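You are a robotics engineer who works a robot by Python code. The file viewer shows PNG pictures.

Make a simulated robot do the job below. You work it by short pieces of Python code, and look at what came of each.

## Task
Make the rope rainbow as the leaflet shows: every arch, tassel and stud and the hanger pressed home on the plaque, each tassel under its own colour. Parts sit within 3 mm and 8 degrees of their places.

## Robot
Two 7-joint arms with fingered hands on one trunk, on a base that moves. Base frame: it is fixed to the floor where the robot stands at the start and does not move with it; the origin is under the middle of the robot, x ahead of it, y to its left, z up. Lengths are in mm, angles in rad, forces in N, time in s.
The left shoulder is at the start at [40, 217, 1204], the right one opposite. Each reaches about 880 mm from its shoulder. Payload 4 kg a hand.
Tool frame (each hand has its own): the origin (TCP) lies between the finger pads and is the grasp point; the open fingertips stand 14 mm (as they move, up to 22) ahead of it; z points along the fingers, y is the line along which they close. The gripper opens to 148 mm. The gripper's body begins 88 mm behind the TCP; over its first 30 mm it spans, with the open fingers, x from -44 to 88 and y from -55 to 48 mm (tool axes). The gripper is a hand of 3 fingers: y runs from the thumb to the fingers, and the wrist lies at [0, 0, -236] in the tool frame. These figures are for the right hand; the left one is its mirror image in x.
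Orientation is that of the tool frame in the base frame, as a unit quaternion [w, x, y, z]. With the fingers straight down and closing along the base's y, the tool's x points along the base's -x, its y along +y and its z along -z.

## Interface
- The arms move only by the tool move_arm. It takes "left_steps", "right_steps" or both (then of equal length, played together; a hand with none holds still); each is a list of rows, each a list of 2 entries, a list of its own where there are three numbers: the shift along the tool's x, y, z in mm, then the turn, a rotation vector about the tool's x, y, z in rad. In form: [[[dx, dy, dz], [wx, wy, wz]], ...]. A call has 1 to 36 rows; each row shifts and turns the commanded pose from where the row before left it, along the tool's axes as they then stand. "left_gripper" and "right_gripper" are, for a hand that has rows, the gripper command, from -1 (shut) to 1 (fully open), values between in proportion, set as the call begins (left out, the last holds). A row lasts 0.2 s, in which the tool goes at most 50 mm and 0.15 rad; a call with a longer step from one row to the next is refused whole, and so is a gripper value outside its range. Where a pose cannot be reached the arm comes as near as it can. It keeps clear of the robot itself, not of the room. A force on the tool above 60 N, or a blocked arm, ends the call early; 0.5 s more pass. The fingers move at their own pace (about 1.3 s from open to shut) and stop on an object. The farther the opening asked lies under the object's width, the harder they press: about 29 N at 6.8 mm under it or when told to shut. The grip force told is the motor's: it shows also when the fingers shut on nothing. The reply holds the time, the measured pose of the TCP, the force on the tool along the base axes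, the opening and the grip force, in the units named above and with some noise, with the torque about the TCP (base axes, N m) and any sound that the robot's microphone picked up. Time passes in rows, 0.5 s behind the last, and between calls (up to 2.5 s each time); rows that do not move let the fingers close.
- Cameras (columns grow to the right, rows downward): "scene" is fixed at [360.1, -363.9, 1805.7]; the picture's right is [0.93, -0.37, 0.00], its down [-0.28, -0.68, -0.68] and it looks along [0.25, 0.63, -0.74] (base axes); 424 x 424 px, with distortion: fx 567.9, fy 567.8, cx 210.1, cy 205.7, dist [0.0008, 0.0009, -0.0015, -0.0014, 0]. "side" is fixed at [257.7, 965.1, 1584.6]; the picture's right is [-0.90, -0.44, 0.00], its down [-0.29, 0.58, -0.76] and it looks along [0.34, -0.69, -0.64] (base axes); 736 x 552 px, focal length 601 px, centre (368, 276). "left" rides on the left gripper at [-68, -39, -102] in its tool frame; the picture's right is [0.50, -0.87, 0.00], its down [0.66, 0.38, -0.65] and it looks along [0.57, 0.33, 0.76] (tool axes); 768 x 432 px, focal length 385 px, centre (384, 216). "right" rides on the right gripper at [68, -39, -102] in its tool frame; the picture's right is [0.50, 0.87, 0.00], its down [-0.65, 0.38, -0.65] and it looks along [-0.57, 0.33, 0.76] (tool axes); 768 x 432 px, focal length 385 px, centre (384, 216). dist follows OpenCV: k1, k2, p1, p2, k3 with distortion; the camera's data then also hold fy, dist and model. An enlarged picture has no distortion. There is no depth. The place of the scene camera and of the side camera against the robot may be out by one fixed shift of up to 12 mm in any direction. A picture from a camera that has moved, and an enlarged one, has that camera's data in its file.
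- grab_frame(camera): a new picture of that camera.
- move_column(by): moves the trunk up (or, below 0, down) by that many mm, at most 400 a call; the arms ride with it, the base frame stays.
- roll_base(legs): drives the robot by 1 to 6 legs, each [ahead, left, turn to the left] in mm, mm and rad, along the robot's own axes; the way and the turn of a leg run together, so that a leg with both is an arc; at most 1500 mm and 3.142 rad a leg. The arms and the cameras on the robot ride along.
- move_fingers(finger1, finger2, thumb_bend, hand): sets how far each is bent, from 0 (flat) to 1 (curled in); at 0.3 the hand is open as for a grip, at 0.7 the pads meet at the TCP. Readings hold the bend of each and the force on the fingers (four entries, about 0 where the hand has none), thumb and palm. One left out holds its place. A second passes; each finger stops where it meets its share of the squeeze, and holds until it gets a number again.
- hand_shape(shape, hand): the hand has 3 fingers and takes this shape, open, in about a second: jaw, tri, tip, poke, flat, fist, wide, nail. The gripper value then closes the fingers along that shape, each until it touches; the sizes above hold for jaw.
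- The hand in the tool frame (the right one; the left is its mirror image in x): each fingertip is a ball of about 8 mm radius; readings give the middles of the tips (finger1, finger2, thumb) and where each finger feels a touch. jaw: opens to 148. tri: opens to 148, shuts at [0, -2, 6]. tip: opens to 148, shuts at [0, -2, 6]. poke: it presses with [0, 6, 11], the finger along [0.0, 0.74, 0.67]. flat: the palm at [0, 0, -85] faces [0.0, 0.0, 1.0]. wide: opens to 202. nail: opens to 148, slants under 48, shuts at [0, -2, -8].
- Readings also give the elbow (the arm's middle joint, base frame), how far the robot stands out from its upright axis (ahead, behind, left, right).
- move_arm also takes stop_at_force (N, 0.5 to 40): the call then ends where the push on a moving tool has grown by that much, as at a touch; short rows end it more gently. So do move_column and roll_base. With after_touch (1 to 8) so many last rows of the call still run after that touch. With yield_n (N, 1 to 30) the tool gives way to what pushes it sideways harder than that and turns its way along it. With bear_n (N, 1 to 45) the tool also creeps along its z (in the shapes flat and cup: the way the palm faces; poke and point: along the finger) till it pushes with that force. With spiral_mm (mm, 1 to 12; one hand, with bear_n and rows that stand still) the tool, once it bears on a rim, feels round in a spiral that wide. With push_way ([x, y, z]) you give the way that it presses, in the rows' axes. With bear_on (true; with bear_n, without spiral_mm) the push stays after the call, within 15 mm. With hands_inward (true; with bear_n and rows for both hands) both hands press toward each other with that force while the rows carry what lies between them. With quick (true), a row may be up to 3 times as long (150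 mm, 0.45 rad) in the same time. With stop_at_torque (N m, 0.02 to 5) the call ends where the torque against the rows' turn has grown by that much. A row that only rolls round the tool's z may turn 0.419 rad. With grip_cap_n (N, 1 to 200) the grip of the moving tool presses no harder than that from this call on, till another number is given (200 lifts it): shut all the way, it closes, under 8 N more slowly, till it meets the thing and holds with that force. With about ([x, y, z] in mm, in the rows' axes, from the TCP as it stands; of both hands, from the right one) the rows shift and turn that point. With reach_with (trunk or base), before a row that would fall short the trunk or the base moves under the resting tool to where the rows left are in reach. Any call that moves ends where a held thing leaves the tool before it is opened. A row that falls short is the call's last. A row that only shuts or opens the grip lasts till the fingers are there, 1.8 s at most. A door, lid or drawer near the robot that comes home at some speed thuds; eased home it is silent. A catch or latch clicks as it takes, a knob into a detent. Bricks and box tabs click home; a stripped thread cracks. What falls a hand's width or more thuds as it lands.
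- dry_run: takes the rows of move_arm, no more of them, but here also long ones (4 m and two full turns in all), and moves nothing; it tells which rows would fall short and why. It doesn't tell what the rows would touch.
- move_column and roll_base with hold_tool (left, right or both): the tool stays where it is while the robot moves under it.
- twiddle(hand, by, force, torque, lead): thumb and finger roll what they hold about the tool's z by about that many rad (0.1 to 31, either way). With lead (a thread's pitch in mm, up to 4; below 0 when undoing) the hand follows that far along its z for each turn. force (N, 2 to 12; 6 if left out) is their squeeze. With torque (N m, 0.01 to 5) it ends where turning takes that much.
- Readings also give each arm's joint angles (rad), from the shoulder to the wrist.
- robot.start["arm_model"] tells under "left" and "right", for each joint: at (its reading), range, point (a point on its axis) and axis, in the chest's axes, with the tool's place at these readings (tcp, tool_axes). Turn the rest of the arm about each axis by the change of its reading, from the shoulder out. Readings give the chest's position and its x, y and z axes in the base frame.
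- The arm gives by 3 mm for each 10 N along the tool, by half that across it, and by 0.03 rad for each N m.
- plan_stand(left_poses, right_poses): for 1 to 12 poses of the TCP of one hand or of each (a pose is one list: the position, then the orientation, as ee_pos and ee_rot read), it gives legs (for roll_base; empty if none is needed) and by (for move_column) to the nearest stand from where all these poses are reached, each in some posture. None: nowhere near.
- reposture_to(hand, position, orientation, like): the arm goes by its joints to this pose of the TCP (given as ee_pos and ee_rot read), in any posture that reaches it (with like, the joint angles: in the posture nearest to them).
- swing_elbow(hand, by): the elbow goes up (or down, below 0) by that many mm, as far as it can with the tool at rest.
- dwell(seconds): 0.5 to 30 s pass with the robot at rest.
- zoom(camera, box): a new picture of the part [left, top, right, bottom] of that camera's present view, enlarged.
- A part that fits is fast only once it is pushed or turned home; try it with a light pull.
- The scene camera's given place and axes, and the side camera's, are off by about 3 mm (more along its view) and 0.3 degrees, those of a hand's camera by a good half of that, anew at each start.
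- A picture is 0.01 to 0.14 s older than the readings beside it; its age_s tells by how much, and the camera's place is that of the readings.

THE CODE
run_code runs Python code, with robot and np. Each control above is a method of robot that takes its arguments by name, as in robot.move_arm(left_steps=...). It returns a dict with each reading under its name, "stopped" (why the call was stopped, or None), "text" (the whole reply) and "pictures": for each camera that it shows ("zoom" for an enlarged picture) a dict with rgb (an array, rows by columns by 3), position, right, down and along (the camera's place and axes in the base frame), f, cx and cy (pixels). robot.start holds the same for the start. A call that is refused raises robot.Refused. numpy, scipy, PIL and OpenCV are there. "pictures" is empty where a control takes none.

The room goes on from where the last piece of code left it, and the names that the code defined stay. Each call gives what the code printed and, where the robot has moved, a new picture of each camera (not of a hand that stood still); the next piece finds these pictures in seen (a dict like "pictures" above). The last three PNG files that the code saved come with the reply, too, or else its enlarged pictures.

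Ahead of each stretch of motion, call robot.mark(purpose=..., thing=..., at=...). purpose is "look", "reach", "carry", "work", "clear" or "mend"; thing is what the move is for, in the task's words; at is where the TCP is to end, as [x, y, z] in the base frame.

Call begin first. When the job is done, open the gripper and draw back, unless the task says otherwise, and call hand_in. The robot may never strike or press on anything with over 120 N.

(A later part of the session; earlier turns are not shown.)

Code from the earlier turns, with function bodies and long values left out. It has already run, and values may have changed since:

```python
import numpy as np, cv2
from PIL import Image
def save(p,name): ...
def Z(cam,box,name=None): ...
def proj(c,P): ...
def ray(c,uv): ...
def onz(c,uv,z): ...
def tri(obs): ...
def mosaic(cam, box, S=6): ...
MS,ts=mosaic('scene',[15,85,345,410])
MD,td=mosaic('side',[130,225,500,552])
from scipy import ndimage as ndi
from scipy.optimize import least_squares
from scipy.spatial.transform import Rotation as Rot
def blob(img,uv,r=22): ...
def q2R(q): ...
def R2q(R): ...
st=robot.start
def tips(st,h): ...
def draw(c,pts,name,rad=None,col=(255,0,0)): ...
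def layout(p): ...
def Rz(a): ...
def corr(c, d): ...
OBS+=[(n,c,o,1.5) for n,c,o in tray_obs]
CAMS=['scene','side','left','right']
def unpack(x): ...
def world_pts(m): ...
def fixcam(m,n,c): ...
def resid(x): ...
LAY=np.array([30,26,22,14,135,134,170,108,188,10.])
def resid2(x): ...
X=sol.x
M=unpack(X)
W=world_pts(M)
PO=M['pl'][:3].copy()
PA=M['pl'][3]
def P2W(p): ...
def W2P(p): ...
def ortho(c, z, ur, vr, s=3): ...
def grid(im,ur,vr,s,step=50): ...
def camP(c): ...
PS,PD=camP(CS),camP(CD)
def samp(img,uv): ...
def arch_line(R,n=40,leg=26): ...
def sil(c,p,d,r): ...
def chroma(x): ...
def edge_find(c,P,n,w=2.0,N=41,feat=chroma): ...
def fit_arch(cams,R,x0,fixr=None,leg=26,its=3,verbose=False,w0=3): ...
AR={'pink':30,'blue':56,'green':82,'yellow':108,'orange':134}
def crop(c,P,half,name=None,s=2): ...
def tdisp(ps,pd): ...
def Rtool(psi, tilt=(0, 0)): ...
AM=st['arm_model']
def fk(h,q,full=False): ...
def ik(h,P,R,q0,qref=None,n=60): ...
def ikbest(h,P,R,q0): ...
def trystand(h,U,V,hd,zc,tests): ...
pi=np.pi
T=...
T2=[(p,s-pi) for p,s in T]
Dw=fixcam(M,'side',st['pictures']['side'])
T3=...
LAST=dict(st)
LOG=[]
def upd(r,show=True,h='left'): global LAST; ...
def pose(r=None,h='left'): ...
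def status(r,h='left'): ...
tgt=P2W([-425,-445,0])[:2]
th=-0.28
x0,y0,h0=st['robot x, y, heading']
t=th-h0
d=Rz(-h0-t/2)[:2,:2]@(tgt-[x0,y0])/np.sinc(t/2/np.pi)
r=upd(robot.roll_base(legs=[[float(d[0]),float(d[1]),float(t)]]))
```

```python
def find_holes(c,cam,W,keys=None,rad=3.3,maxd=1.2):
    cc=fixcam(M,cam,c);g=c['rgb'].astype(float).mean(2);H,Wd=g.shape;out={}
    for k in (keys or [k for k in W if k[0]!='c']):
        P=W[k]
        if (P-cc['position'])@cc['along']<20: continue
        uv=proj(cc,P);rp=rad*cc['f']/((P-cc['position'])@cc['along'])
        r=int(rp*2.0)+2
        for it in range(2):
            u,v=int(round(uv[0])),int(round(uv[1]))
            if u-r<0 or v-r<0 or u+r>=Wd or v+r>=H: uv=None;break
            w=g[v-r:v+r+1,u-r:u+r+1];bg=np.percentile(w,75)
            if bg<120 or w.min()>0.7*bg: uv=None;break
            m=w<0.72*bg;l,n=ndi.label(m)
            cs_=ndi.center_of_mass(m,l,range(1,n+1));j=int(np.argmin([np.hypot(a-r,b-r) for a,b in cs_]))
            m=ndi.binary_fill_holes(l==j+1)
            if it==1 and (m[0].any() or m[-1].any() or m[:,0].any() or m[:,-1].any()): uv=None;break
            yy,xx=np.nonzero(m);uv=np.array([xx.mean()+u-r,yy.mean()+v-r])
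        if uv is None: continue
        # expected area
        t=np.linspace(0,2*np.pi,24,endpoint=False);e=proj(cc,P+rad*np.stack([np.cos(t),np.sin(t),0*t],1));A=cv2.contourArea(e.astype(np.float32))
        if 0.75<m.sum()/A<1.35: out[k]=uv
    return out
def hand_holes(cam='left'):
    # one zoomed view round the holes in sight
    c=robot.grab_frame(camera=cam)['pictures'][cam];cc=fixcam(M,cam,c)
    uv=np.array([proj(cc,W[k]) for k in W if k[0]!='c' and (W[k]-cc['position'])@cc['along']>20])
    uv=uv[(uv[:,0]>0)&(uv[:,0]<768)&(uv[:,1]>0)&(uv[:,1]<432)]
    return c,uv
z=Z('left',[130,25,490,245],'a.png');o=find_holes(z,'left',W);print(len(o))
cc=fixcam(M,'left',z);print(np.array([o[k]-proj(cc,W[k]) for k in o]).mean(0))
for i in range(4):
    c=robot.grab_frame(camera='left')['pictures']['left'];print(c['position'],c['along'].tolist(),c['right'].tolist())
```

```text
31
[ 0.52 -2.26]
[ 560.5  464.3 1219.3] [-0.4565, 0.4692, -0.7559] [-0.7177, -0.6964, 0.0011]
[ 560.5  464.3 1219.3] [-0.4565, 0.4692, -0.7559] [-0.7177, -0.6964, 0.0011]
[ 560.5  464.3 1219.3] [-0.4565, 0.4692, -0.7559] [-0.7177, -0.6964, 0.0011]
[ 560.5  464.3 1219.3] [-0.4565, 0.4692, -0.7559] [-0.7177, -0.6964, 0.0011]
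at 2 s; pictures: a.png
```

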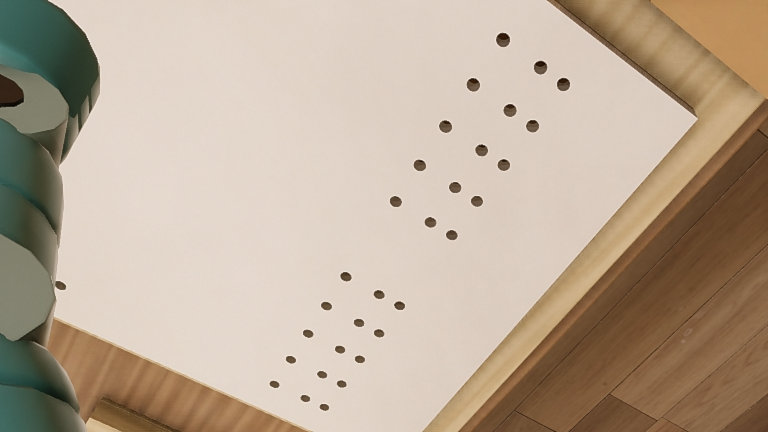

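```python
OBS.append(('left',z,o,0.4))
def refit(show=True):
    global X,M,W,PO,PA,PS,PD
    hv=[i for i,ob in enumerate(OBS) if ob[0] in('left','right')]
    def rs(xx):
        x=xx[:47];m=unpack(x);Wp=world_pts(m);r=[]
        for i,(n,c,o,s) in enumerate(OBS):
            cc=fixcam(m,n,c)
            if i in hv:
                j=47+6*hv.index(i);d=xx[j:j+6];cc=corr(cc,d);r.append(d/np.array([.25,.25,.25,.0012,.0012,.0012]))
            ks=list(o)
            r.append(((proj(cc,np.array([Wp[k] for k in ks]))-np.array([o[k] for k in ks]))/s).ravel())
        for n in CAMS:
            f=1 if n in('scene','side') else 0.55
            r.append(m['cam'][n]/(np.array([2.2,2.2,4,0.004,0.004,0.004])*f))
        r+= [m['sh']/7,(x[4:14]-LAY)/0.01]
        return np.concatenate(r)
    s=least_squares(rs,np.r_[X,np.zeros(6*len(hv))],x_scale='jac')
    X=s.x[:47];M=unpack(X);W=world_pts(M);PO=M['pl'][:3].copy();PA=M['pl'][3]
    PS,PD=camP(fixcam(M,'scene',MS)),camP(fixcam(M,'side',MD))
    if show:
        sd=np.sqrt(np.diag(np.linalg.inv(s.jac.T@s.jac)))
        print('cost',round(s.cost,1),'pl',M['pl'].round(4).tolist(),'sd',sd[:4].round(4).tolist(),'left',M['cam']['left'].round(4).tolist())
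        print('nuis',(s.x[47:].reshape(-1,6)*[1,1,1,1000,1000,1000]).round(1).tolist()[-4:])
refit()
a=Z('left',[330,30,458,102],'a.png')

def RP(psi,lean=(0,0)):
    # tool orientation in plaque frame; lean = rotation vector (about U, V)
    y=np.array([np.cos(psi),np.sin(psi),0]);z=np.array([0,0,-1.]);x=np.cross(y,z)
    return Rot.from_rotvec([lean[0],lean[1],0]).as_matrix()@np.stack([x,y,z],1)
def rows_from(poses):
    rows=[]
    for (p0,R0),(p1,R1) in zip(poses[:-1],poses[1:]):
        rows.append([(R0.T@(p1-p0)).tolist(),Rot.from_matrix(R0.T@R1).as_rotvec().tolist()])
    return rows
def path(wps,start=None,v=45,w=0.14,blend=25,acc=14,vend=4,vstart=4):
    # wps: list of (p,R[,vmax]) in plaque frame; corners rounded; returns rows
    p0,R0=pose() if start is None else start
    P=[np.array(p0,float)]+[np.array(a[0],float) for a in wps];Rs=[R0]+[a[1] for a in wps];vm=[a[2] if len(a)>2 else v for a in wps]
    K=v/w
    L=[max(np.linalg.norm(P[i+1]-P[i]),K*Rot.from_matrix(Rs[i].T@Rs[i+1]).magnitude(),1e-3) for i in range(len(wps))]
    S=np.r_[0,np.cumsum(L)];rv=[Rot.from_matrix(Rs[i+1]@Rs[i].T).as_rotvec() for i in range(len(wps))]
    b=[0]+[min(blend,L[i]/2,L[i+1]/2) for i in range(len(wps)-1)]+[0]
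    def ramp(s,b):
        if b<1e-6: return max(s,0)
        return 0 if s<-b else (s if s>b else (s+b)**2/(4*b))
    def at(s):
        p=P[0].copy();R=Rs[0]
        for i in range(len(wps)):
            f=(ramp(s-S[i],b[i])-ramp(s-S[i+1],b[i+1]))/L[i]
            p=p+f*(P[i+1]-P[i]);R=Rot.from_rotvec(rv[i]*f).as_matrix()@R
        return p,R
    n=max(int(S[-1]*2),20);ss=np.linspace(0,S[-1],n+1);ds=ss[1]
    vv=np.array([vm[min(np.searchsorted(S,s,side='right')-1,len(vm)-1)] for s in ss],float)
    vv[0]=min(vv[0],vstart);vv[-1]=min(vv[-1],vend)
    for i in range(1,n+1): vv[i]=min(vv[i],np.sqrt(vv[i-1]**2+2*acc*ds))
    for i in range(n-1,-1,-1): vv[i]=min(vv[i],np.sqrt(vv[i+1]**2+2*acc*ds))
    T=np.r_[0,np.cumsum(2*ds/(vv[1:]+vv[:-1]))];N=max(1,int(np.ceil(T[-1])))
    return rows_from([at(s) for s in np.interp(np.linspace(0,T[-1],N+1),T,ss)])
def gv(gap): return float(np.clip(gap/148*2-1,-1,1))
def go(wps,gap=None,dry=False,hold=0,show=True,pk={},**kw):
    rows=path(wps,**pk)+[[[0,0,0],[0,0,0]]]*hold
    if dry:
        r=robot.dry_run(left_steps=rows);print(len(rows),r['text']);return r
    if gap is not None: kw['left_gripper']=gv(gap)
    return upd(robot.move_arm(left_steps=rows,**kw),show)
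D=np.radians
go([((148,-347,45),RP(D(120)))],dry=True)
```

```text
cost 14.2 pl [468.8756, 686.4875, 843.4276, 0.1486] sd [1.3077, 1.1921, 1.5252, 0.0014] left [0.4764, -0.5683, 0.2524, 0.0006, 0.0011, 0.0012]
nuis [[0.0, -0.1, -0.1, 0.8, -0.6, 0.8], [0.0, 0.0, -0.0, -0.9, 1.2, 0.4], [-0.0, -0.0, 0.0, 0.5, -0.3, -0.0], [0.0, 0.1, 0.1, -0.6, 0.9, -0.4]]
10 every row is in reach
left fingertips at the last pose, as now bent (base frame): [[696.0, 442.0, 883.0], [585.0, 354.0, 883.0], [717.0, 302.0, 883.0]]
at 2 s; pictures: scene, side, a.png
```

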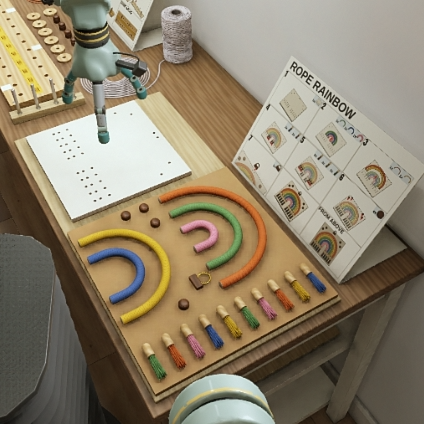

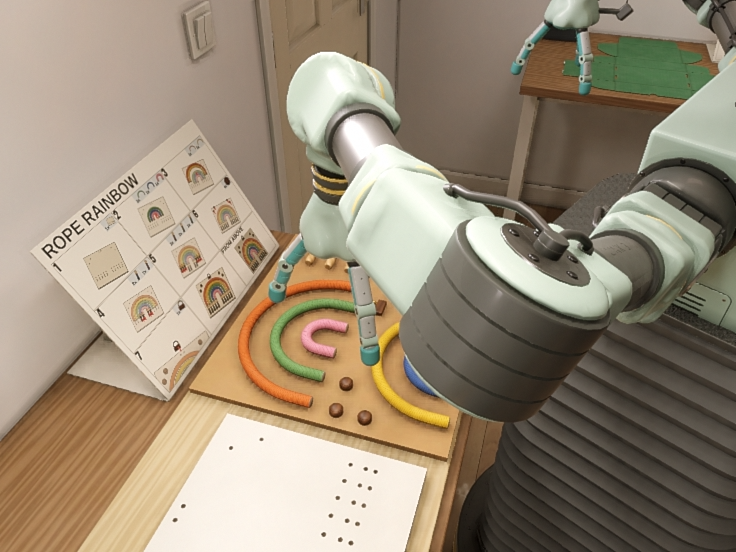

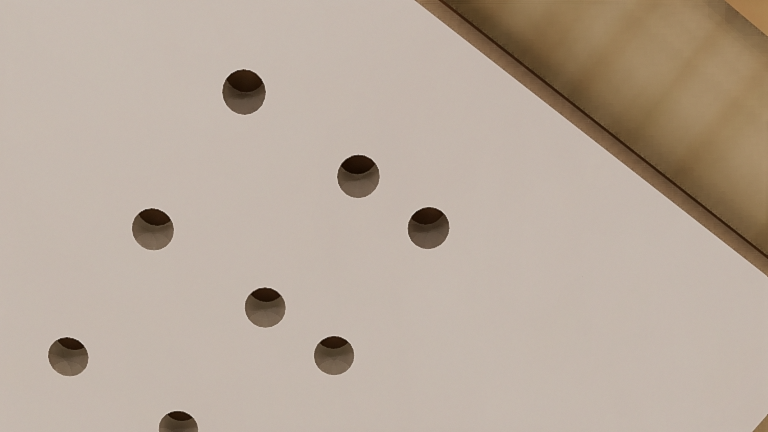

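```python
robot.mark(purpose='reach',thing='pink arch',at=P2W([153,-347,14]).tolist())
r=go([((145,-337,90),RP(D(120))),((153,-347,42),RP(D(120)))],gap=34)
print(r['left_fingertips'],r['left_bend'],r['left_joint angles'])
def zoom_at(cam,P,half,name=None):
    # enlarged picture round plaque-frame point P; half in mm
    c=camP(fixcam(M,cam,robot.grab_frame(camera=cam)['pictures'][cam]));H,Wd=c['rgb'].shape[:2]
    uv=proj(c,P);hh=max(half*c['f']/((np.asarray(P)-c['position'])@c['along']),H/12);hw=hh*Wd/H
    hw=min(hw,Wd/2);hh=min(hh,H/2)
    u=np.clip(uv[0],hw,Wd-hw);v=np.clip(uv[1],hh,H-hh)
    z=Z(cam,[int(round(u-hw)),int(round(v-hh)),int(round(u+hw)),int(round(v+hh))],name)
    o=camP(fixcam(M,cam,z));o['raw']=z;return o
def tipsP(r=None):
    r=LAST if r is None else r
    p,R=pose(r);return p+np.array(r['left_fingertips'])@R.T
a=zoom_at('scene',[153,-347,70],80);draw(a,tipsP(),'a.png',8)
b=zoom_at('side',[153,-347,70],80);draw(b,tipsP(),'b.png',8)
```

```text
t=5.8 stop=None p=[ 153.3  -345.9    41.17] psi=120.02 z=[-0.003, 0.004, -1.0] F=[-0.   -0.71 -0.1 ] M=[ 0.02  0.02 -0.02] gap=34.0 grip=0.0 ff=[0.0, 0.1, 0.1, 0.1, 0.1, 0.0]
   >> left joints allow a turn about the tool's z of: [2.793, -3.142]
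[[-21.8, 12.5, 6.4], [22.0, 11.8, 6.3], [-0.2, -24.6, 6.5]] [0.61, 0.61, 0.61] [-1.143, 2.393, 0.599, 1.756, -1.597, 1.025, -0.134]
at 6 s; pictures: scene, left, side, a.png, b.png
```

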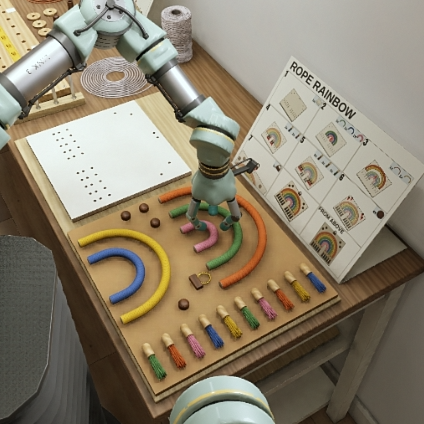

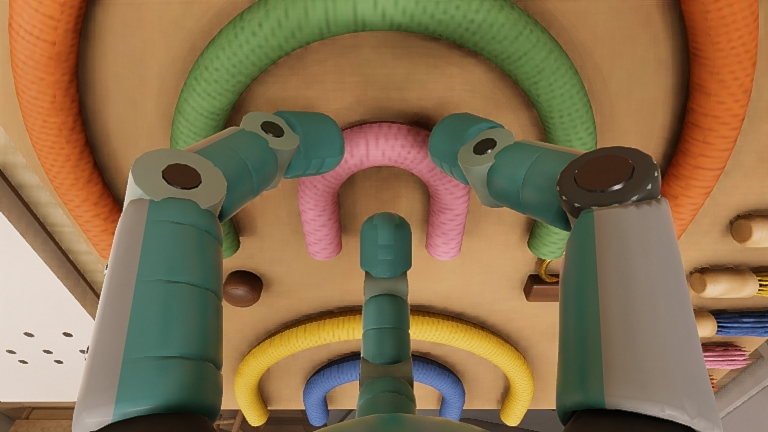

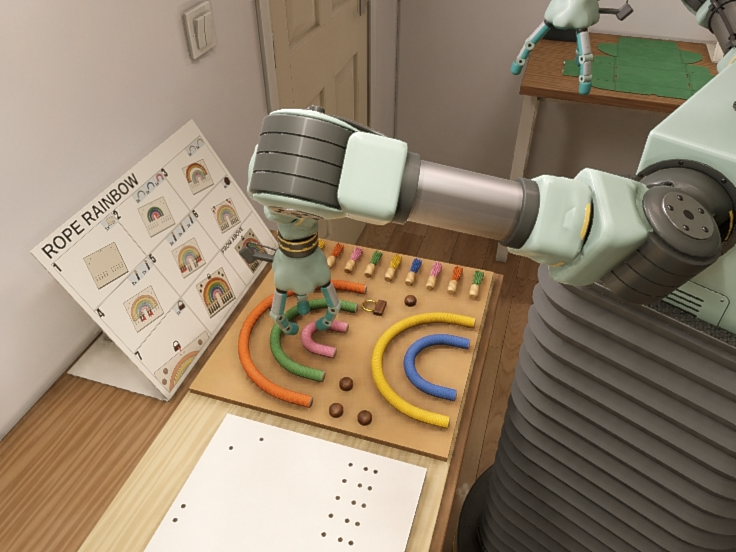

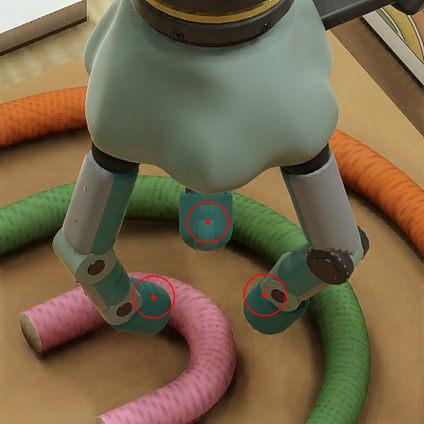

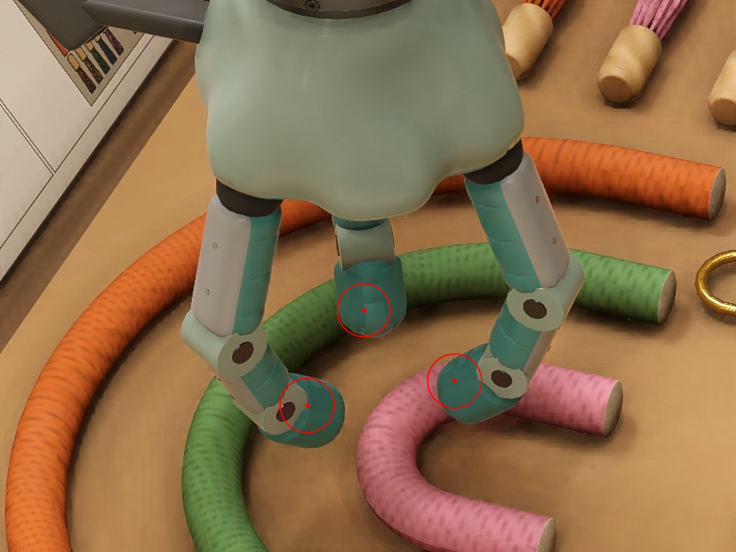

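```python
p,R=pose()
def onplane(c,uv,n,d):
    r_=ray(c,uv);return c['position']+r_*(d-n@c['position'])/(n@r_)
n=np.array([0,1.,0])
for c,uvs,off in((b,[(535,309),(502,378),(494,158)],9),(a,[(96,268),(123,310),(113,165)],-9)):
    for uv in uvs: print(onplane(c,uv,n,p[1]+off)-p)
print('tip',tipsP()-p)
hl=zoom_at('left',p+[-10,0,-10],45,'a.png')
TRAY={'pink':(120,-347),'green':(120,-347),'orange':(120,-347),'blue':(-85,-347),'yellow':(-85,-347)}
HZ=5.85
def fingermask(c):
    im=c['rgb'].astype(float);r_,g_,b_=im[...,0],im[...,1],im[...,2]
    teal=(b_>r_*1.15)&(g_>b_*0.9)
    sat=(im.max(2)-im.min(2))/(im.max(2)+1)
    return teal,sat
COL={'pink':lambda r,g,b:(r>g*1.25)&(b>g*0.95)&(r>b*1.05),'green':lambda r,g,b:(g>r*1.1)&(g>b*1.35),'orange':lambda r,g,b:(r>g*1.75)&(g>b*1.3),
     'blue':lambda r,g,b:(b>g*1.2)&(b>r*1.4),'yellow':lambda r,g,b:(r>b*2.8)&(g>r*0.66)&(r>g)}
def arch_edges(c,name,T,Rm,w=2.0,rt=8.93,n=60,leg=27):
    # edge points of an arch at pose (T,Rm) whose inside has the arch colour and whose outside is tray/plaque (not a finger)
    p0,d0=arch_line(AR[name],n,leg);p=p0@Rm.T+T;d=d0@Rm.T;H,Wd=c['rgb'].shape[:2]
    A,B,nn=sil(c,p,d,rt);out=[]
    for P,sg in((A,1),(B,-1)):
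        uv=proj(c,P);ok=(uv[:,0]>8)&(uv[:,0]<Wd-8)&(uv[:,1]>8)&(uv[:,1]<H-8)&((P-c['position'])@c['along']>20)
        E,g=edge_find(c,P,nn,w)
        ci=samp(c['rgb'],proj(c,E-sg*nn*1.3));co=samp(c['rgb'],proj(c,E+sg*nn*1.3));c2=samp(c['rgb'],proj(c,E-sg*nn*4))
        ok&=COL[name](*ci.T)&COL[name](*c2.T)&(co[:,0]>=co[:,1]*0.97)&(co[:,0]>=co[:,2]*0.97)&~COL[name](*co.T)
        vd=P-c['position'];vd/=np.linalg.norm(vd,axis=1,keepdims=True);ok&=np.abs((vd*d).sum(1))<0.9
        for i in np.nonzero(ok)[0]: out.append((p0[i],d0[i],sg,proj(c,E[i])))
    return out
def edge_res(c,ed,T,Rm,rt=8.93):
    p=np.array([e[0] for e in ed])@Rm.T+T;d=np.array([e[1] for e in ed])@Rm.T;sg=np.array([e[2] for e in ed]);uv=np.array([e[3] for e in ed])
    v=c['along']+np.outer((uv[:,0]-c['cx'])/c['f'],c['right'])+np.outer((uv[:,1]-c['cy'])/c['f'],c['down'])
    n=np.cross(d,v);n/=np.linalg.norm(n,axis=1,keepdims=True)
    return ((c['position']-p)*n).sum(1)*sg-rt
def cam_from_arches(c,archs,holes=None,w0=3.5):
    d=np.zeros(6)
    for it in range(4):
        cc=corr(c,d);ed={k:arch_edges(cc,k,T,np.eye(3),w0 if it==0 else 1.5) for k,T in archs.items()};ed={k:v for k,v in ed.items() if len(v)}
        def rs(d):
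            cc=corr(c,d);r=[edge_res(cc,v,archs[k],np.eye(3)) for k,v in ed.items()]
            if holes: r.append(np.array([proj(cc,W2P(W[k]))-uv for k,uv in holes.items()]).ravel())
            return np.concatenate(r)
        s=least_squares(rs,d,loss='cauchy',f_scale=0.25,x_scale=[1,1,1,.005,.005,.005]);d=s.x
    return d,ed,s
raw=robot.grab_frame(camera='left')['pictures']['left'];c=camP(fixcam(M,'left',raw))
archs={k:np.array([*v,HZ]) for k,v in TRAY.items()}
ho=find_holes(raw,'left',W);print(ho.keys())
d,ed,s=cam_from_arches(c,archs,ho);print(d[:3],d[3:]*1000,{k:len(v) for k,v in ed.items()},np.median(np.abs(s.fun)))
im=cv2.resize(raw['rgb'],None,fx=2,fy=2,interpolation=cv2.INTER_CUBIC)
for v in ed.values():
    for e in v: cv2.circle(im,(int(e[3][0]*2+1),int(e[3][1]*2+1)),2,(0,255,255),-1)
Image.fromarray(im).save('b.png')
```

```text
[-55.94   9.    40.6 ]
[-44.53   9.     9.86]
[-46.2    9.    94.49]
[-53.76  -9.    35.52]
[-42.75  -9.     4.93]
[-45.74  -9.    86.93]
tip [[ 12.6   21.75  -6.36]
 [-24.97  -0.77  -6.24]
 [ 12.46 -21.18  -6.61]]
dict_keys(['uR2', 'aR3', 'tR3', 'uR3', 'aR4'])
[-0.15  2.19  0.62] [-2.21 -0.04 -0.49] {'pink': 92, 'green': 75, 'orange': 36, 'blue': 45, 'yellow': 29} 0.13725098982600592
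at 6 s; pictures: a.png, b.png
```

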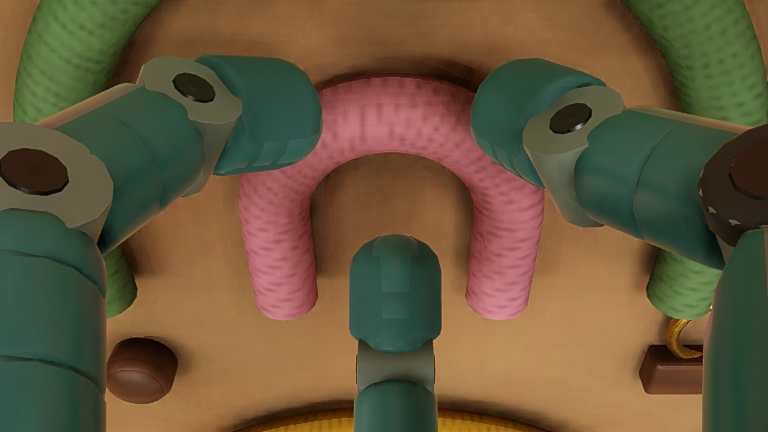

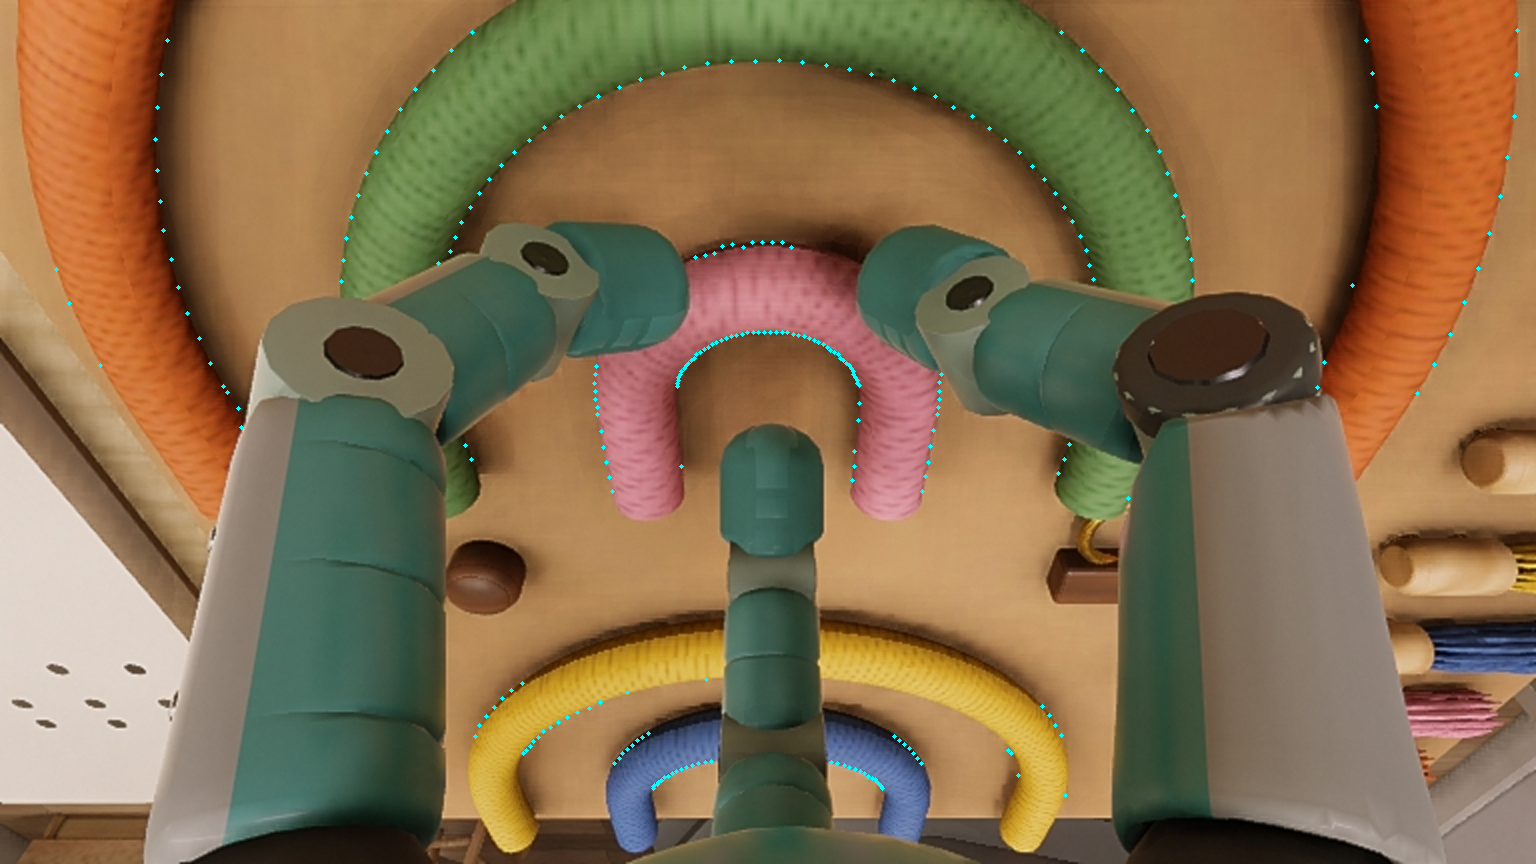

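```python
_wp=world_pts
EXTRA={}
def world_pts(m):
    Wp=_wp(m);x0,y0,z0,a=m['pl'];R=Rz(a)
    for k,v in EXTRA.items(): Wp[k]=np.array([x0,y0,z0])+R@v
    return Wp
def add_view(raw,cfit,pts,s=0.5):
    o={}
    for P in pts:
        k='cx%d'%len(EXTRA);EXTRA[k]=np.array(P,float);o[k]=proj(cfit,P)
    OBS.append(('left',raw,o,s))
pts=[(150,-347,6),(120,-317,6),(120,-377,6),(120,-265,6),(120,-429,6),(202,-347,6),(180,-230,6),(180,-464,6),(23,-347,6),(-85,-240,6),(-85,-455,6),(0,-110,0)]
add_view(raw,corr(c,d),pts);refit()
status(LAST)
p,R=pose()
a=zoom_at('scene',p+[0,0,0],30);draw(a,tipsP(),'a.png',8)
b=zoom_at('side',p+[0,0,0],30);draw(b,tipsP(),'b.png',8)
cz=zoom_at('left',p+[0,0,-6],35);draw(cz,tipsP(),'c.png',8)
```

```text
cost 19.5 pl [469.614, 688.2749, 842.2039, 0.1485] sd [0.5586, 0.6011, 1.3617, 0.0013] left [-1.2787, -0.0375, 1.2701, 0.0009, 0.0011, 0.0015]
nuis [[0.0, 0.0, -0.0, -0.8, 0.8, 0.5], [0.0, -0.0, 0.0, 0.5, 0.1, -0.1], [-0.1, -0.0, 0.2, 0.3, 1.1, -0.6], [-0.0, 0.2, -0.1, -1.9, -0.2, -0.6]]
t=5.8 stop=None p=[ 152.35 -347.54   42.4 ] psi=120.03 z=[-0.003, 0.004, -1.0] F=[-0.   -0.71 -0.1 ] M=[ 0.02  0.02 -0.02] gap=34.0 grip=0.0 ff=[0.0, 0.1, 0.1, 0.1, 0.1, 0.0]
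   >> left joints allow a turn about the tool's z of: [2.793, -3.142]
at 6 s; pictures: a.png, b.png, c.png
```

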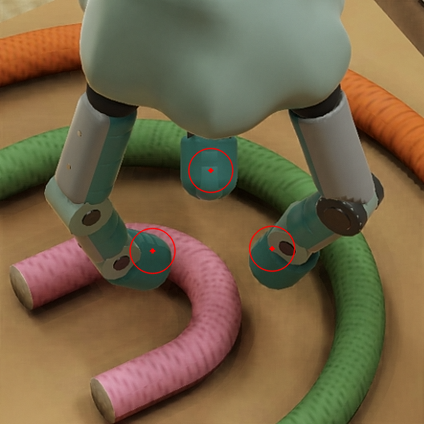

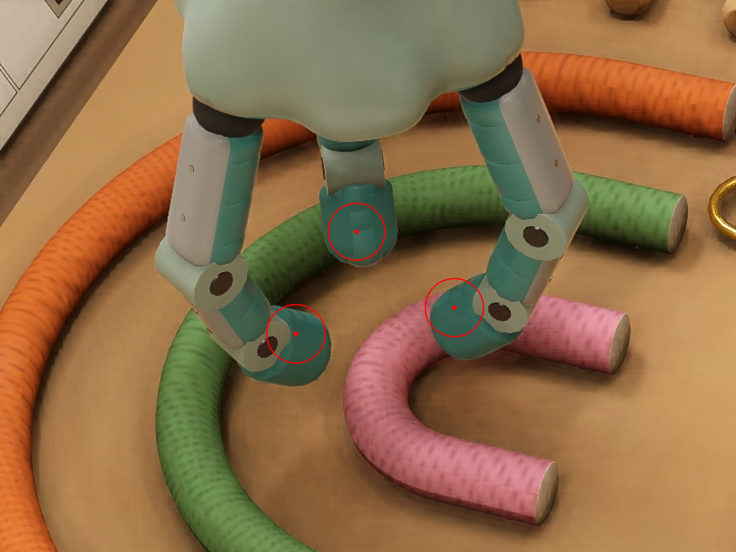

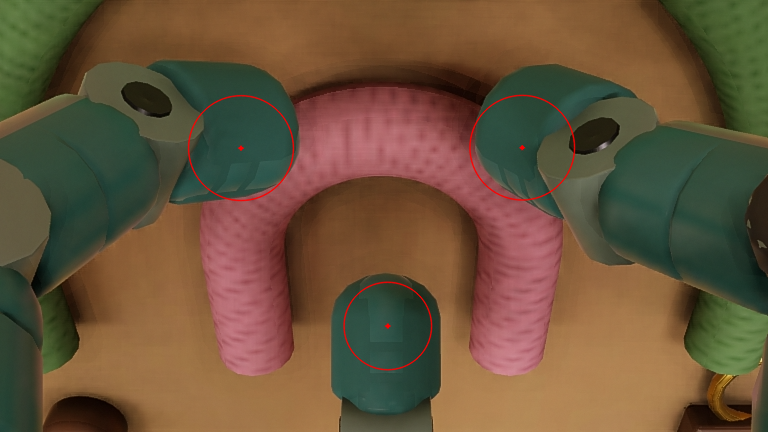

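```python
def robotmask(c):
    im=cv2.GaussianBlur(c['rgb'],(0,0),0.8).astype(float);r_,g_,b_=im[...,0],im[...,1],im[...,2]
    sat=(im.max(2)-im.min(2))/(im.max(2)+1)
    m=((b_>r_*1.05)&(g_>r_*1.1))|((sat<0.36)&(g_>r_*0.88))
    return ndi.binary_fill_holes(ndi.binary_closing(m,iterations=3))
views=[a,b,cz];masks=[robotmask(c) for c in views]
Image.fromarray((masks[1]*255).astype(np.uint8)).save('b.png')
rr,ll,zz=np.meshgrid(np.arange(-15,40,0.4),np.arange(-14,14.1,0.5),np.arange(-22,35,0.4),indexing='ij')
tp=tipsP();occ=np.ones(rr.shape,bool)
for t in tp:
    e=t-p;e-=R[:,2]*(e@R[:,2]);e/=np.linalg.norm(e);up=-R[:,2];l=np.cross(up,e)
    for sg in(1,-1):
        P=t+rr[...,None]*e+sg*ll[...,None]*l+zz[...,None]*up
        for c,m in zip(views,masks):
            uv=np.round(proj(c,P)).astype(int);H,Wd=m.shape
            ins=(uv[...,0]>=0)&(uv[...,0]<Wd)&(uv[...,1]>=0)&(uv[...,1]<H)
            occ&=~ins|m[np.clip(uv[...,1],0,H-1),np.clip(uv[...,0],0,Wd-1)]
wid=occ.sum(1)*0.5
im=cv2.applyColorMap(np.clip(wid.T[::-1]*10,0,255).astype(np.uint8),cv2.COLORMAP_JET)[...,::-1]
im=np.ascontiguousarray(cv2.resize(im,None,fx=5,fy=5,interpolation=cv2.INTER_NEAREST));s=5/0.4
for x_ in range(-15,40,5): cv2.line(im,(int((x_+15)*s),0),(int((x_+15)*s),im.shape[0]),(255,255,255),1)
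for z_ in range(-20,35,5): cv2.line(im,(0,int((35-z_)*s)),(im.shape[1],int((35-z_)*s)),(255,255,255),1)
cv2.circle(im,(int(15*s),int(35*s)),int(8*s),(0,0,0),2)
Image.fromarray(im).save('a.png')
```

```text
at 6 s; pictures: b.png, a.png
```

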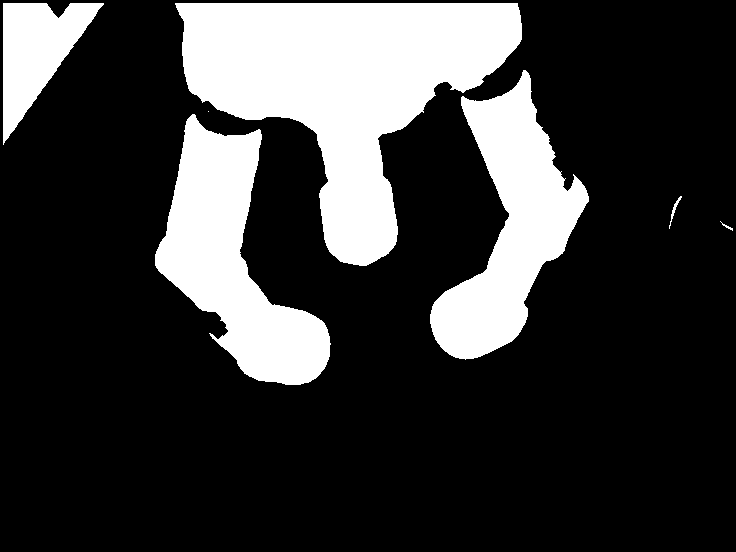

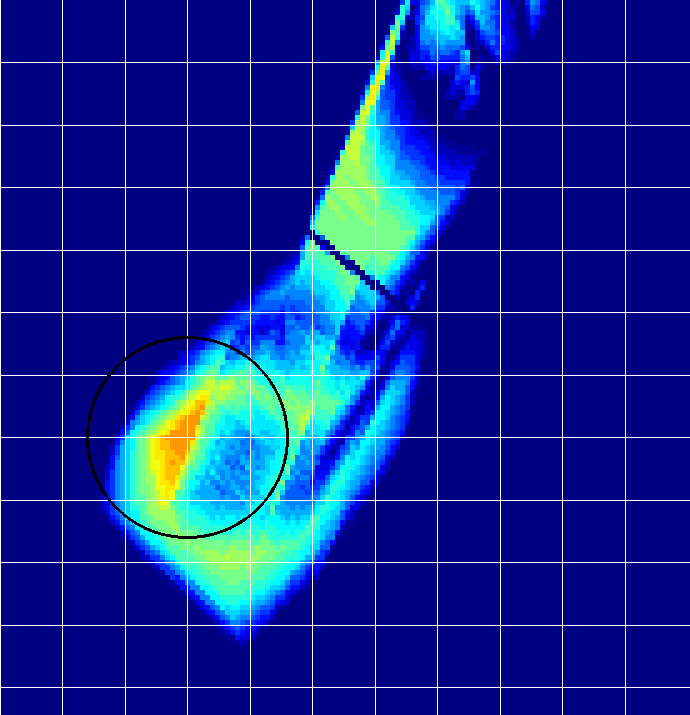

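```python
r=go([((153.2,-347,19.2),RP(D(120)))],pk=dict(v=12,acc=5,vend=2))
ZR=[[0,0,0],[0,0,0]]
def grip(gap,cap=None,n=1,show=True):
    kw={} if cap is None else dict(grip_cap_n=cap)
    r=upd(robot.move_arm(left_steps=[ZR]*n,left_gripper=gv(gap),**kw),show)
    return r
r=grip(0,14);print(r['text'])
```

```text
t=7.0 stop=None p=[ 153.36 -346.17   20.3 ] psi=119.92 z=[0.002, -0.002, -1.0] F=[0.2  0.68 0.9 ] M=[-0.02 -0.01 -0.02] gap=34.0 grip=0.0 ff=[0.0, 0.0, 0.1, 0.1, 0.0, 0.0]
   >> left joints allow a turn about the tool's z of: [2.793, -3.142]
t=8.6 stop=None p=[ 153.96 -346.87   20.7 ] psi=119.92 z=[0.005, -0.003, -1.0] F=[ 2.64 -1.3   0.9 ] M=[ 0.04 -0.03  0.  ] gap=17.7 grip=14.1 ff=[8.1, 11.6, 0.1, 0.0, 7.7, 0.0]
   >> left_mean force: [0.93, -0.4, 0.32]
   >> left_touch: [[-7.5, 4.0, 10.9], [11.1, 7.0, 8.4], [2.7, -9.4, 7.6]]
   >> right_mean force: [-0.06, 0.11, 0.14]
   >> left joints allow a turn about the tool's z of: [2.793, -3.142]
clock: 8.6
left_ee_pos: [673.2, 368.0, 862.9]
left_ee_rot: [0.002, -0.329, 0.944, -0.002]
left_contact_force: [2.8, -0.9, 0.9]
left_mean force: [0.93, -0.4, 0.32]
left_moment: [0.04, -0.02, 0.0]
left_finger_gap: 17.7
left_grip_force: 14.1
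left_shape: jaw
left_bend: [0.7, 0.65, 0.66]
left_finger forces: [8.1, 11.6, 0.1, 0.0, 7.7, 0.0]
left_fingertips: [[-11.3, 1.9, 2.8], [14.2, 9.9, 4.9], [-0.2, -13.7, 3.6]]
left_touch: [[-7.5, 4.0, 10.9], [11.1, 7.0, 8.4], [2.7, -9.4, 7.6]]
left_joint angles: [-1.157, 2.452, 0.497, 1.738, -1.527, 0.874, -0.098]
left_elbow: [540.1, 524.0, 1297.8]
right_ee_pos: [433.9, -227.2, 1134.3]
right_ee_rot: [0.0, 0.137, 0.991, 0.0]
right_contact_force: [-0.4, -0.2, -0.2]
right_mean force: [-0.06, 0.11, 0.14]
right_moment: [0.0, -0.01, -0.02]
right_finger_gap: 147.9
right_grip_force: 0.1
right_shape: jaw
right_bend: [0.3, 0.3, 0.3]
right_finger forces: [0.0, 0.0, 0.1, 0.0, 0.0, 0.1]
right_fingertips: [[70.6, 41.2, 6.1], [-71.2, 40.2, 6.3], [0.4, -81.7, 5.8]]
right_joint angles: [1.904, 1.023, -1.45, 1.932, -2.168, 2.405, 1.627]
right_elbow: [208.3, -368.6, 1277.5]
left joints allow a turn about the tool's z of: [2.793, -3.142]
trunk travel left (down, up): [-375.0, 131.0]
robot x, y, heading: [117.7, 189.3, -0.278]
stands out: [587.0, 276.0, 518.0, 583.0]
chest position: [120.0, 186.5, 1204.2]
chest axes: [[0.962, -0.273, -0.0046], [0.273, 0.962, 0.0003], [0.0044, -0.0016, 1.0]]
at 9 s; pictures: scene, left, side
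```

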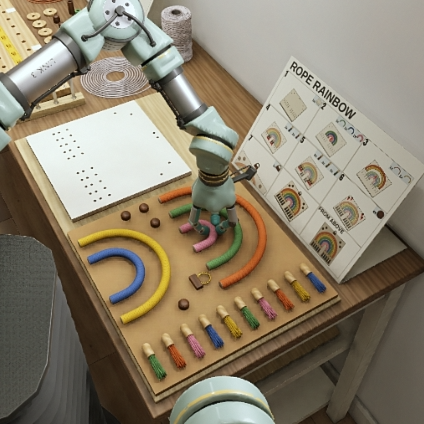

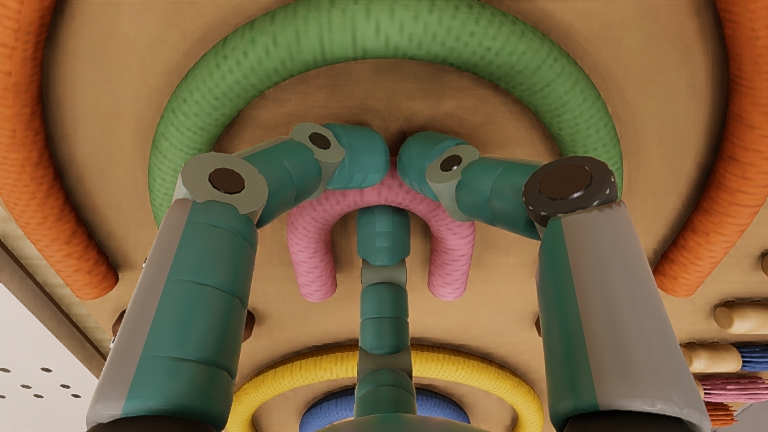

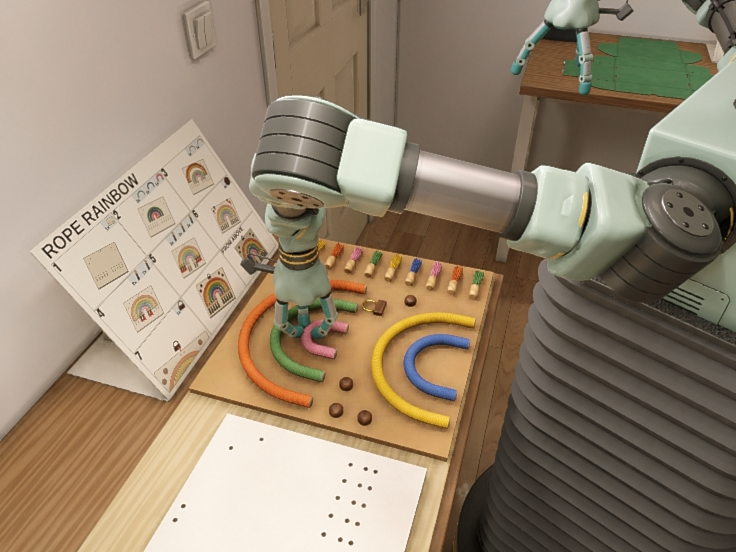

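```python
def handcam():
    raw=robot.grab_frame(camera='left')['pictures']['left'];c=camP(fixcam(M,'left',raw));c['raw']=raw;return c
def fit_pose(cams,name,T0,R0,w0=3.0,its=4,prior=None):
    x=np.zeros(6)
    for it in range(its):
        Rm=Rot.from_rotvec(x[3:]).as_matrix()@R0;T=T0+x[:3]
        eds=[(c,arch_edges(c,name,T,Rm,w0 if it==0 else 1.5)) for c in cams];eds=[e for e in eds if len(e[1])]
        def rs(x):
            Rm=Rot.from_rotvec(x[3:]).as_matrix()@R0
            return np.concatenate([edge_res(c,e,T0+x[:3],Rm) for c,e in eds]+[x/np.array([30,30,30,.5,.5,.5])])
        s=least_squares(rs,x,loss='cauchy',f_scale=0.25,x_scale=[1,1,1,.01,.01,.01]);x=s.x
    return T0+x[:3],Rot.from_rotvec(x[3:]).as_matrix()@R0,[len(e) for c,e in eds],np.median(np.abs(s.fun)),eds
def show_fit(f): print('T',f[0],'rot deg',np.degrees(Rot.from_matrix(f[1]).as_rotvec()),f[2],round(f[3],3))
c=handcam();ho=find_holes(c['raw'],'left',W)
oth={k:v for k,v in archs.items() if k!='pink'}
d,ed,s=cam_from_arches(c,oth,ho);print(d[:3],d[3:]*1000,len(ho));add_view(c['raw'],corr(c,d),[(120,-265,6),(120,-429,6),(202,-347,6),(180,-230,6),(180,-464,6),(23,-347,6),(-85,-240,6),(-85,-455,6),(0,-110,0)])
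f=fit_pose([corr(c,d)],'pink',archs['pink'],np.eye(3));show_fit(f)
f=fit_pose([zoom_at('scene',archs['pink'],45),zoom_at('side',archs['pink'],45)],'pink',archs['pink'],np.eye(3));show_fit(f)
refit()
robot.mark(purpose='carry',thing='pink arch',at=P2W([53,0,24]).tolist())
p,R=pose()
r=go([(p+[0,0,5],R)],pk=dict(v=3,acc=3,vend=2));print(r['left_fingertips'],r.get('left_touch'))
f=fit_pose([zoom_at('scene',archs['pink'],45,'a.png'),zoom_at('side',archs['pink'],45,'b.png')],'pink',archs['pink']+[0,0,4],np.eye(3),w0=4);show_fit(f)
```

```text
[ 0.21  0.23 -0.23] [ 0.03  0.46 -1.52] 5
T [ 118.49 -345.      6.02] rot deg [0.05 0.58 0.96] [60] 0.068
T [ 118.83 -345.12    6.11] rot deg [-0.03  0.01  0.88] [66, 59] 0.065
cost 20.6 pl [469.5139, 688.3307, 842.0335, 0.1483] sd [0.5012, 0.5632, 1.349, 0.0013] left [-1.2037, 0.0736, 1.3962, 0.001, 0.0011, 0.0012]
nuis [[0.0, -0.0, 0.0, 0.6, 0.1, -0.2], [-0.1, -0.0, 0.2, 0.4, 1.0, -0.3], [-0.1, 0.2, 0.0, -1.8, -0.4, -0.3], [0.1, 0.1, -0.1, -0.3, 0.4, -0.9]]
t=9.6 stop=None p=[ 153.66 -347.95   24.57] psi=119.93 z=[0.007, -0.003, -1.0] F=[ 3.29 -0.29 -0.9 ] M=[-0.02 -0.1  -0.12] gap=17.1 grip=13.8 ff=[10.7, 12.3, 0.1, 0.0, 7.1, 0.1]
   >> left_touch: [[-7.2, 3.6, 11.2], [10.9, 5.9, 8.0], [2.6, -9.3, 6.3]]
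   >> left joints allow a turn about the tool's z of: [2.793, -3.142]
[[-10.6, 2.0, 3.2], [15.6, 9.0, 4.2], [1.0, -12.7, 4.3]] [[-7.2, 3.6, 11.2], [10.9, 5.9, 8.0], [2.6, -9.3, 6.3]]
T [ 117.99 -344.93    8.68] rot deg [-2.72 -2.15  0.03] [63, 66] 0.075
at 10 s; pictures: scene, left, side, a.png, b.png
```

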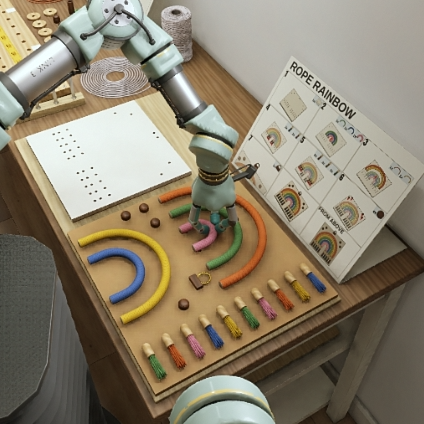

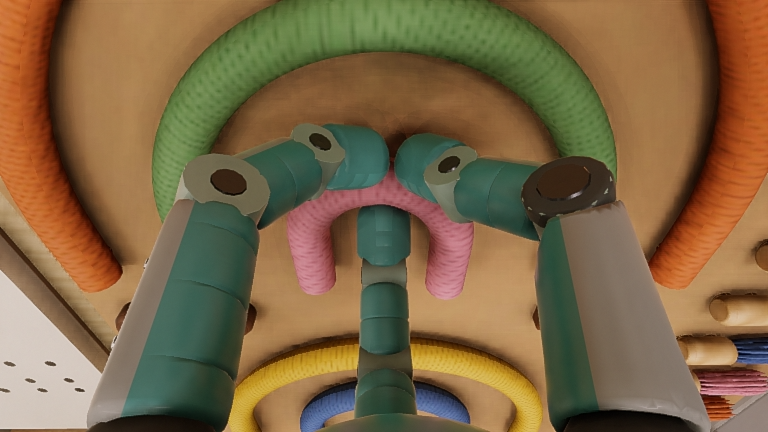

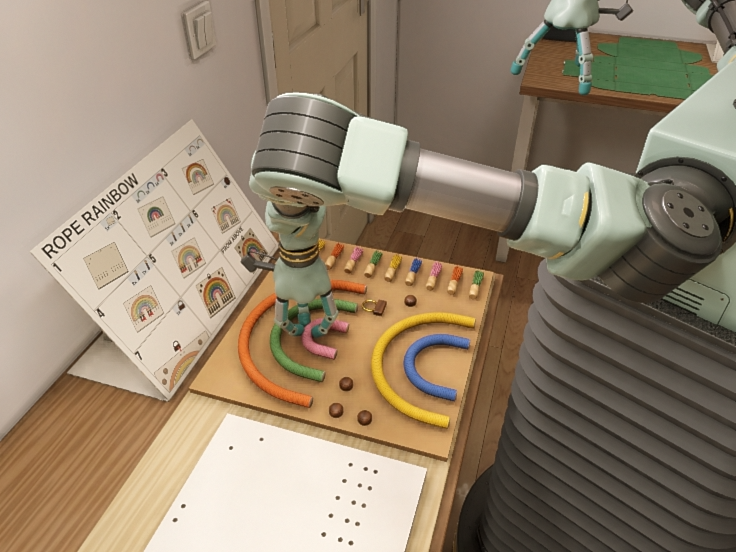

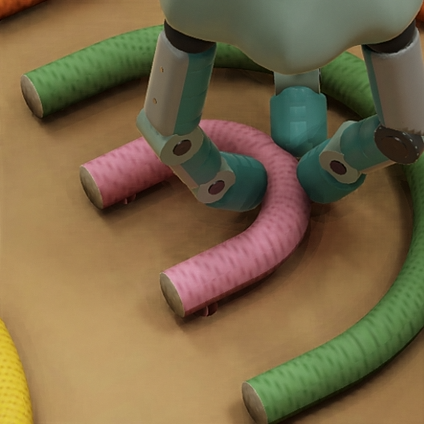

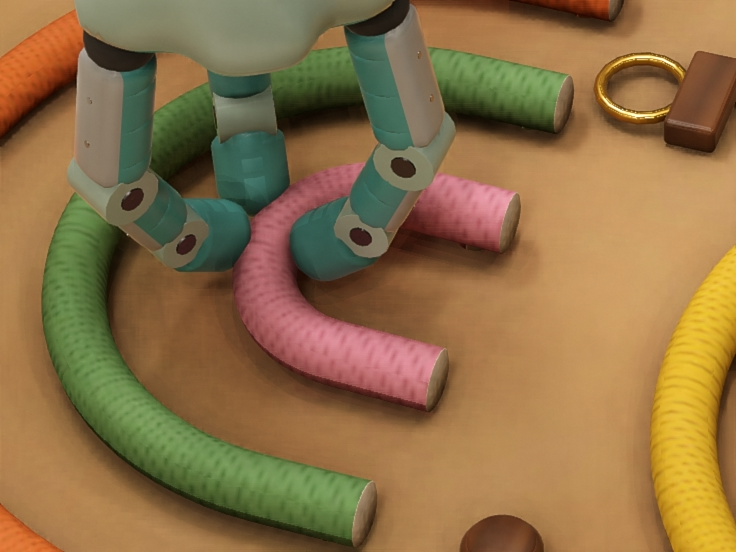

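```python
p,R=pose()
r=go([(p+[0.8,0,8],R,5),(p+[0,2,34],R)],pk=dict(v=14,acc=5,vend=3,blend=3));print(r['left_fingertips'],r.get('left_touch'))
T0=archs['pink']+[-2,4,36]
ca,cb=zoom_at('scene',T0+[0,0,-15],45,'a.png'),zoom_at('side',T0+[0,0,-15],45,'b.png')
f=fit_pose([ca,cb],'pink',T0,np.eye(3),w0=5);show_fit(f)
f2=fit_pose([handcam()],'pink',f[0],f[1]);show_fit(f2)
```

```text
t=11.2 stop=None p=[ 153.52 -345.51   58.87] psi=120.04 z=[0.002, -0.002, -1.0] F=[-0.61 -0.01 -0.5 ] M=[-0.01 -0.01  0.03] gap=17.8 grip=10.2 ff=[4.7, 9.8, 0.0, 0.0, 5.7, 0.1]
   >> left_touch: [[-4.7, 7.0, 10.9], [13.2, 3.1, 8.0], [4.2, -9.4, 9.3]]
   >> left joints allow a turn about the tool's z of: [2.793, -3.142]
[[-8.7, 4.0, 1.6], [16.6, 7.3, 5.7], [0.2, -11.2, 4.1]] [[-4.7, 7.0, 10.9], [13.2, 3.1, 8.0], [4.2, -9.4, 9.3]]
T [ 116.44 -350.7    42.05] rot deg [-2.88 -0.58  5.56] [63, 46] 0.16
T [ 115.53 -349.65   41.04] rot deg [-1.16 -0.83 11.86] [61] 0.068
at 11 s; pictures: scene, left, side, a.png, b.png
```

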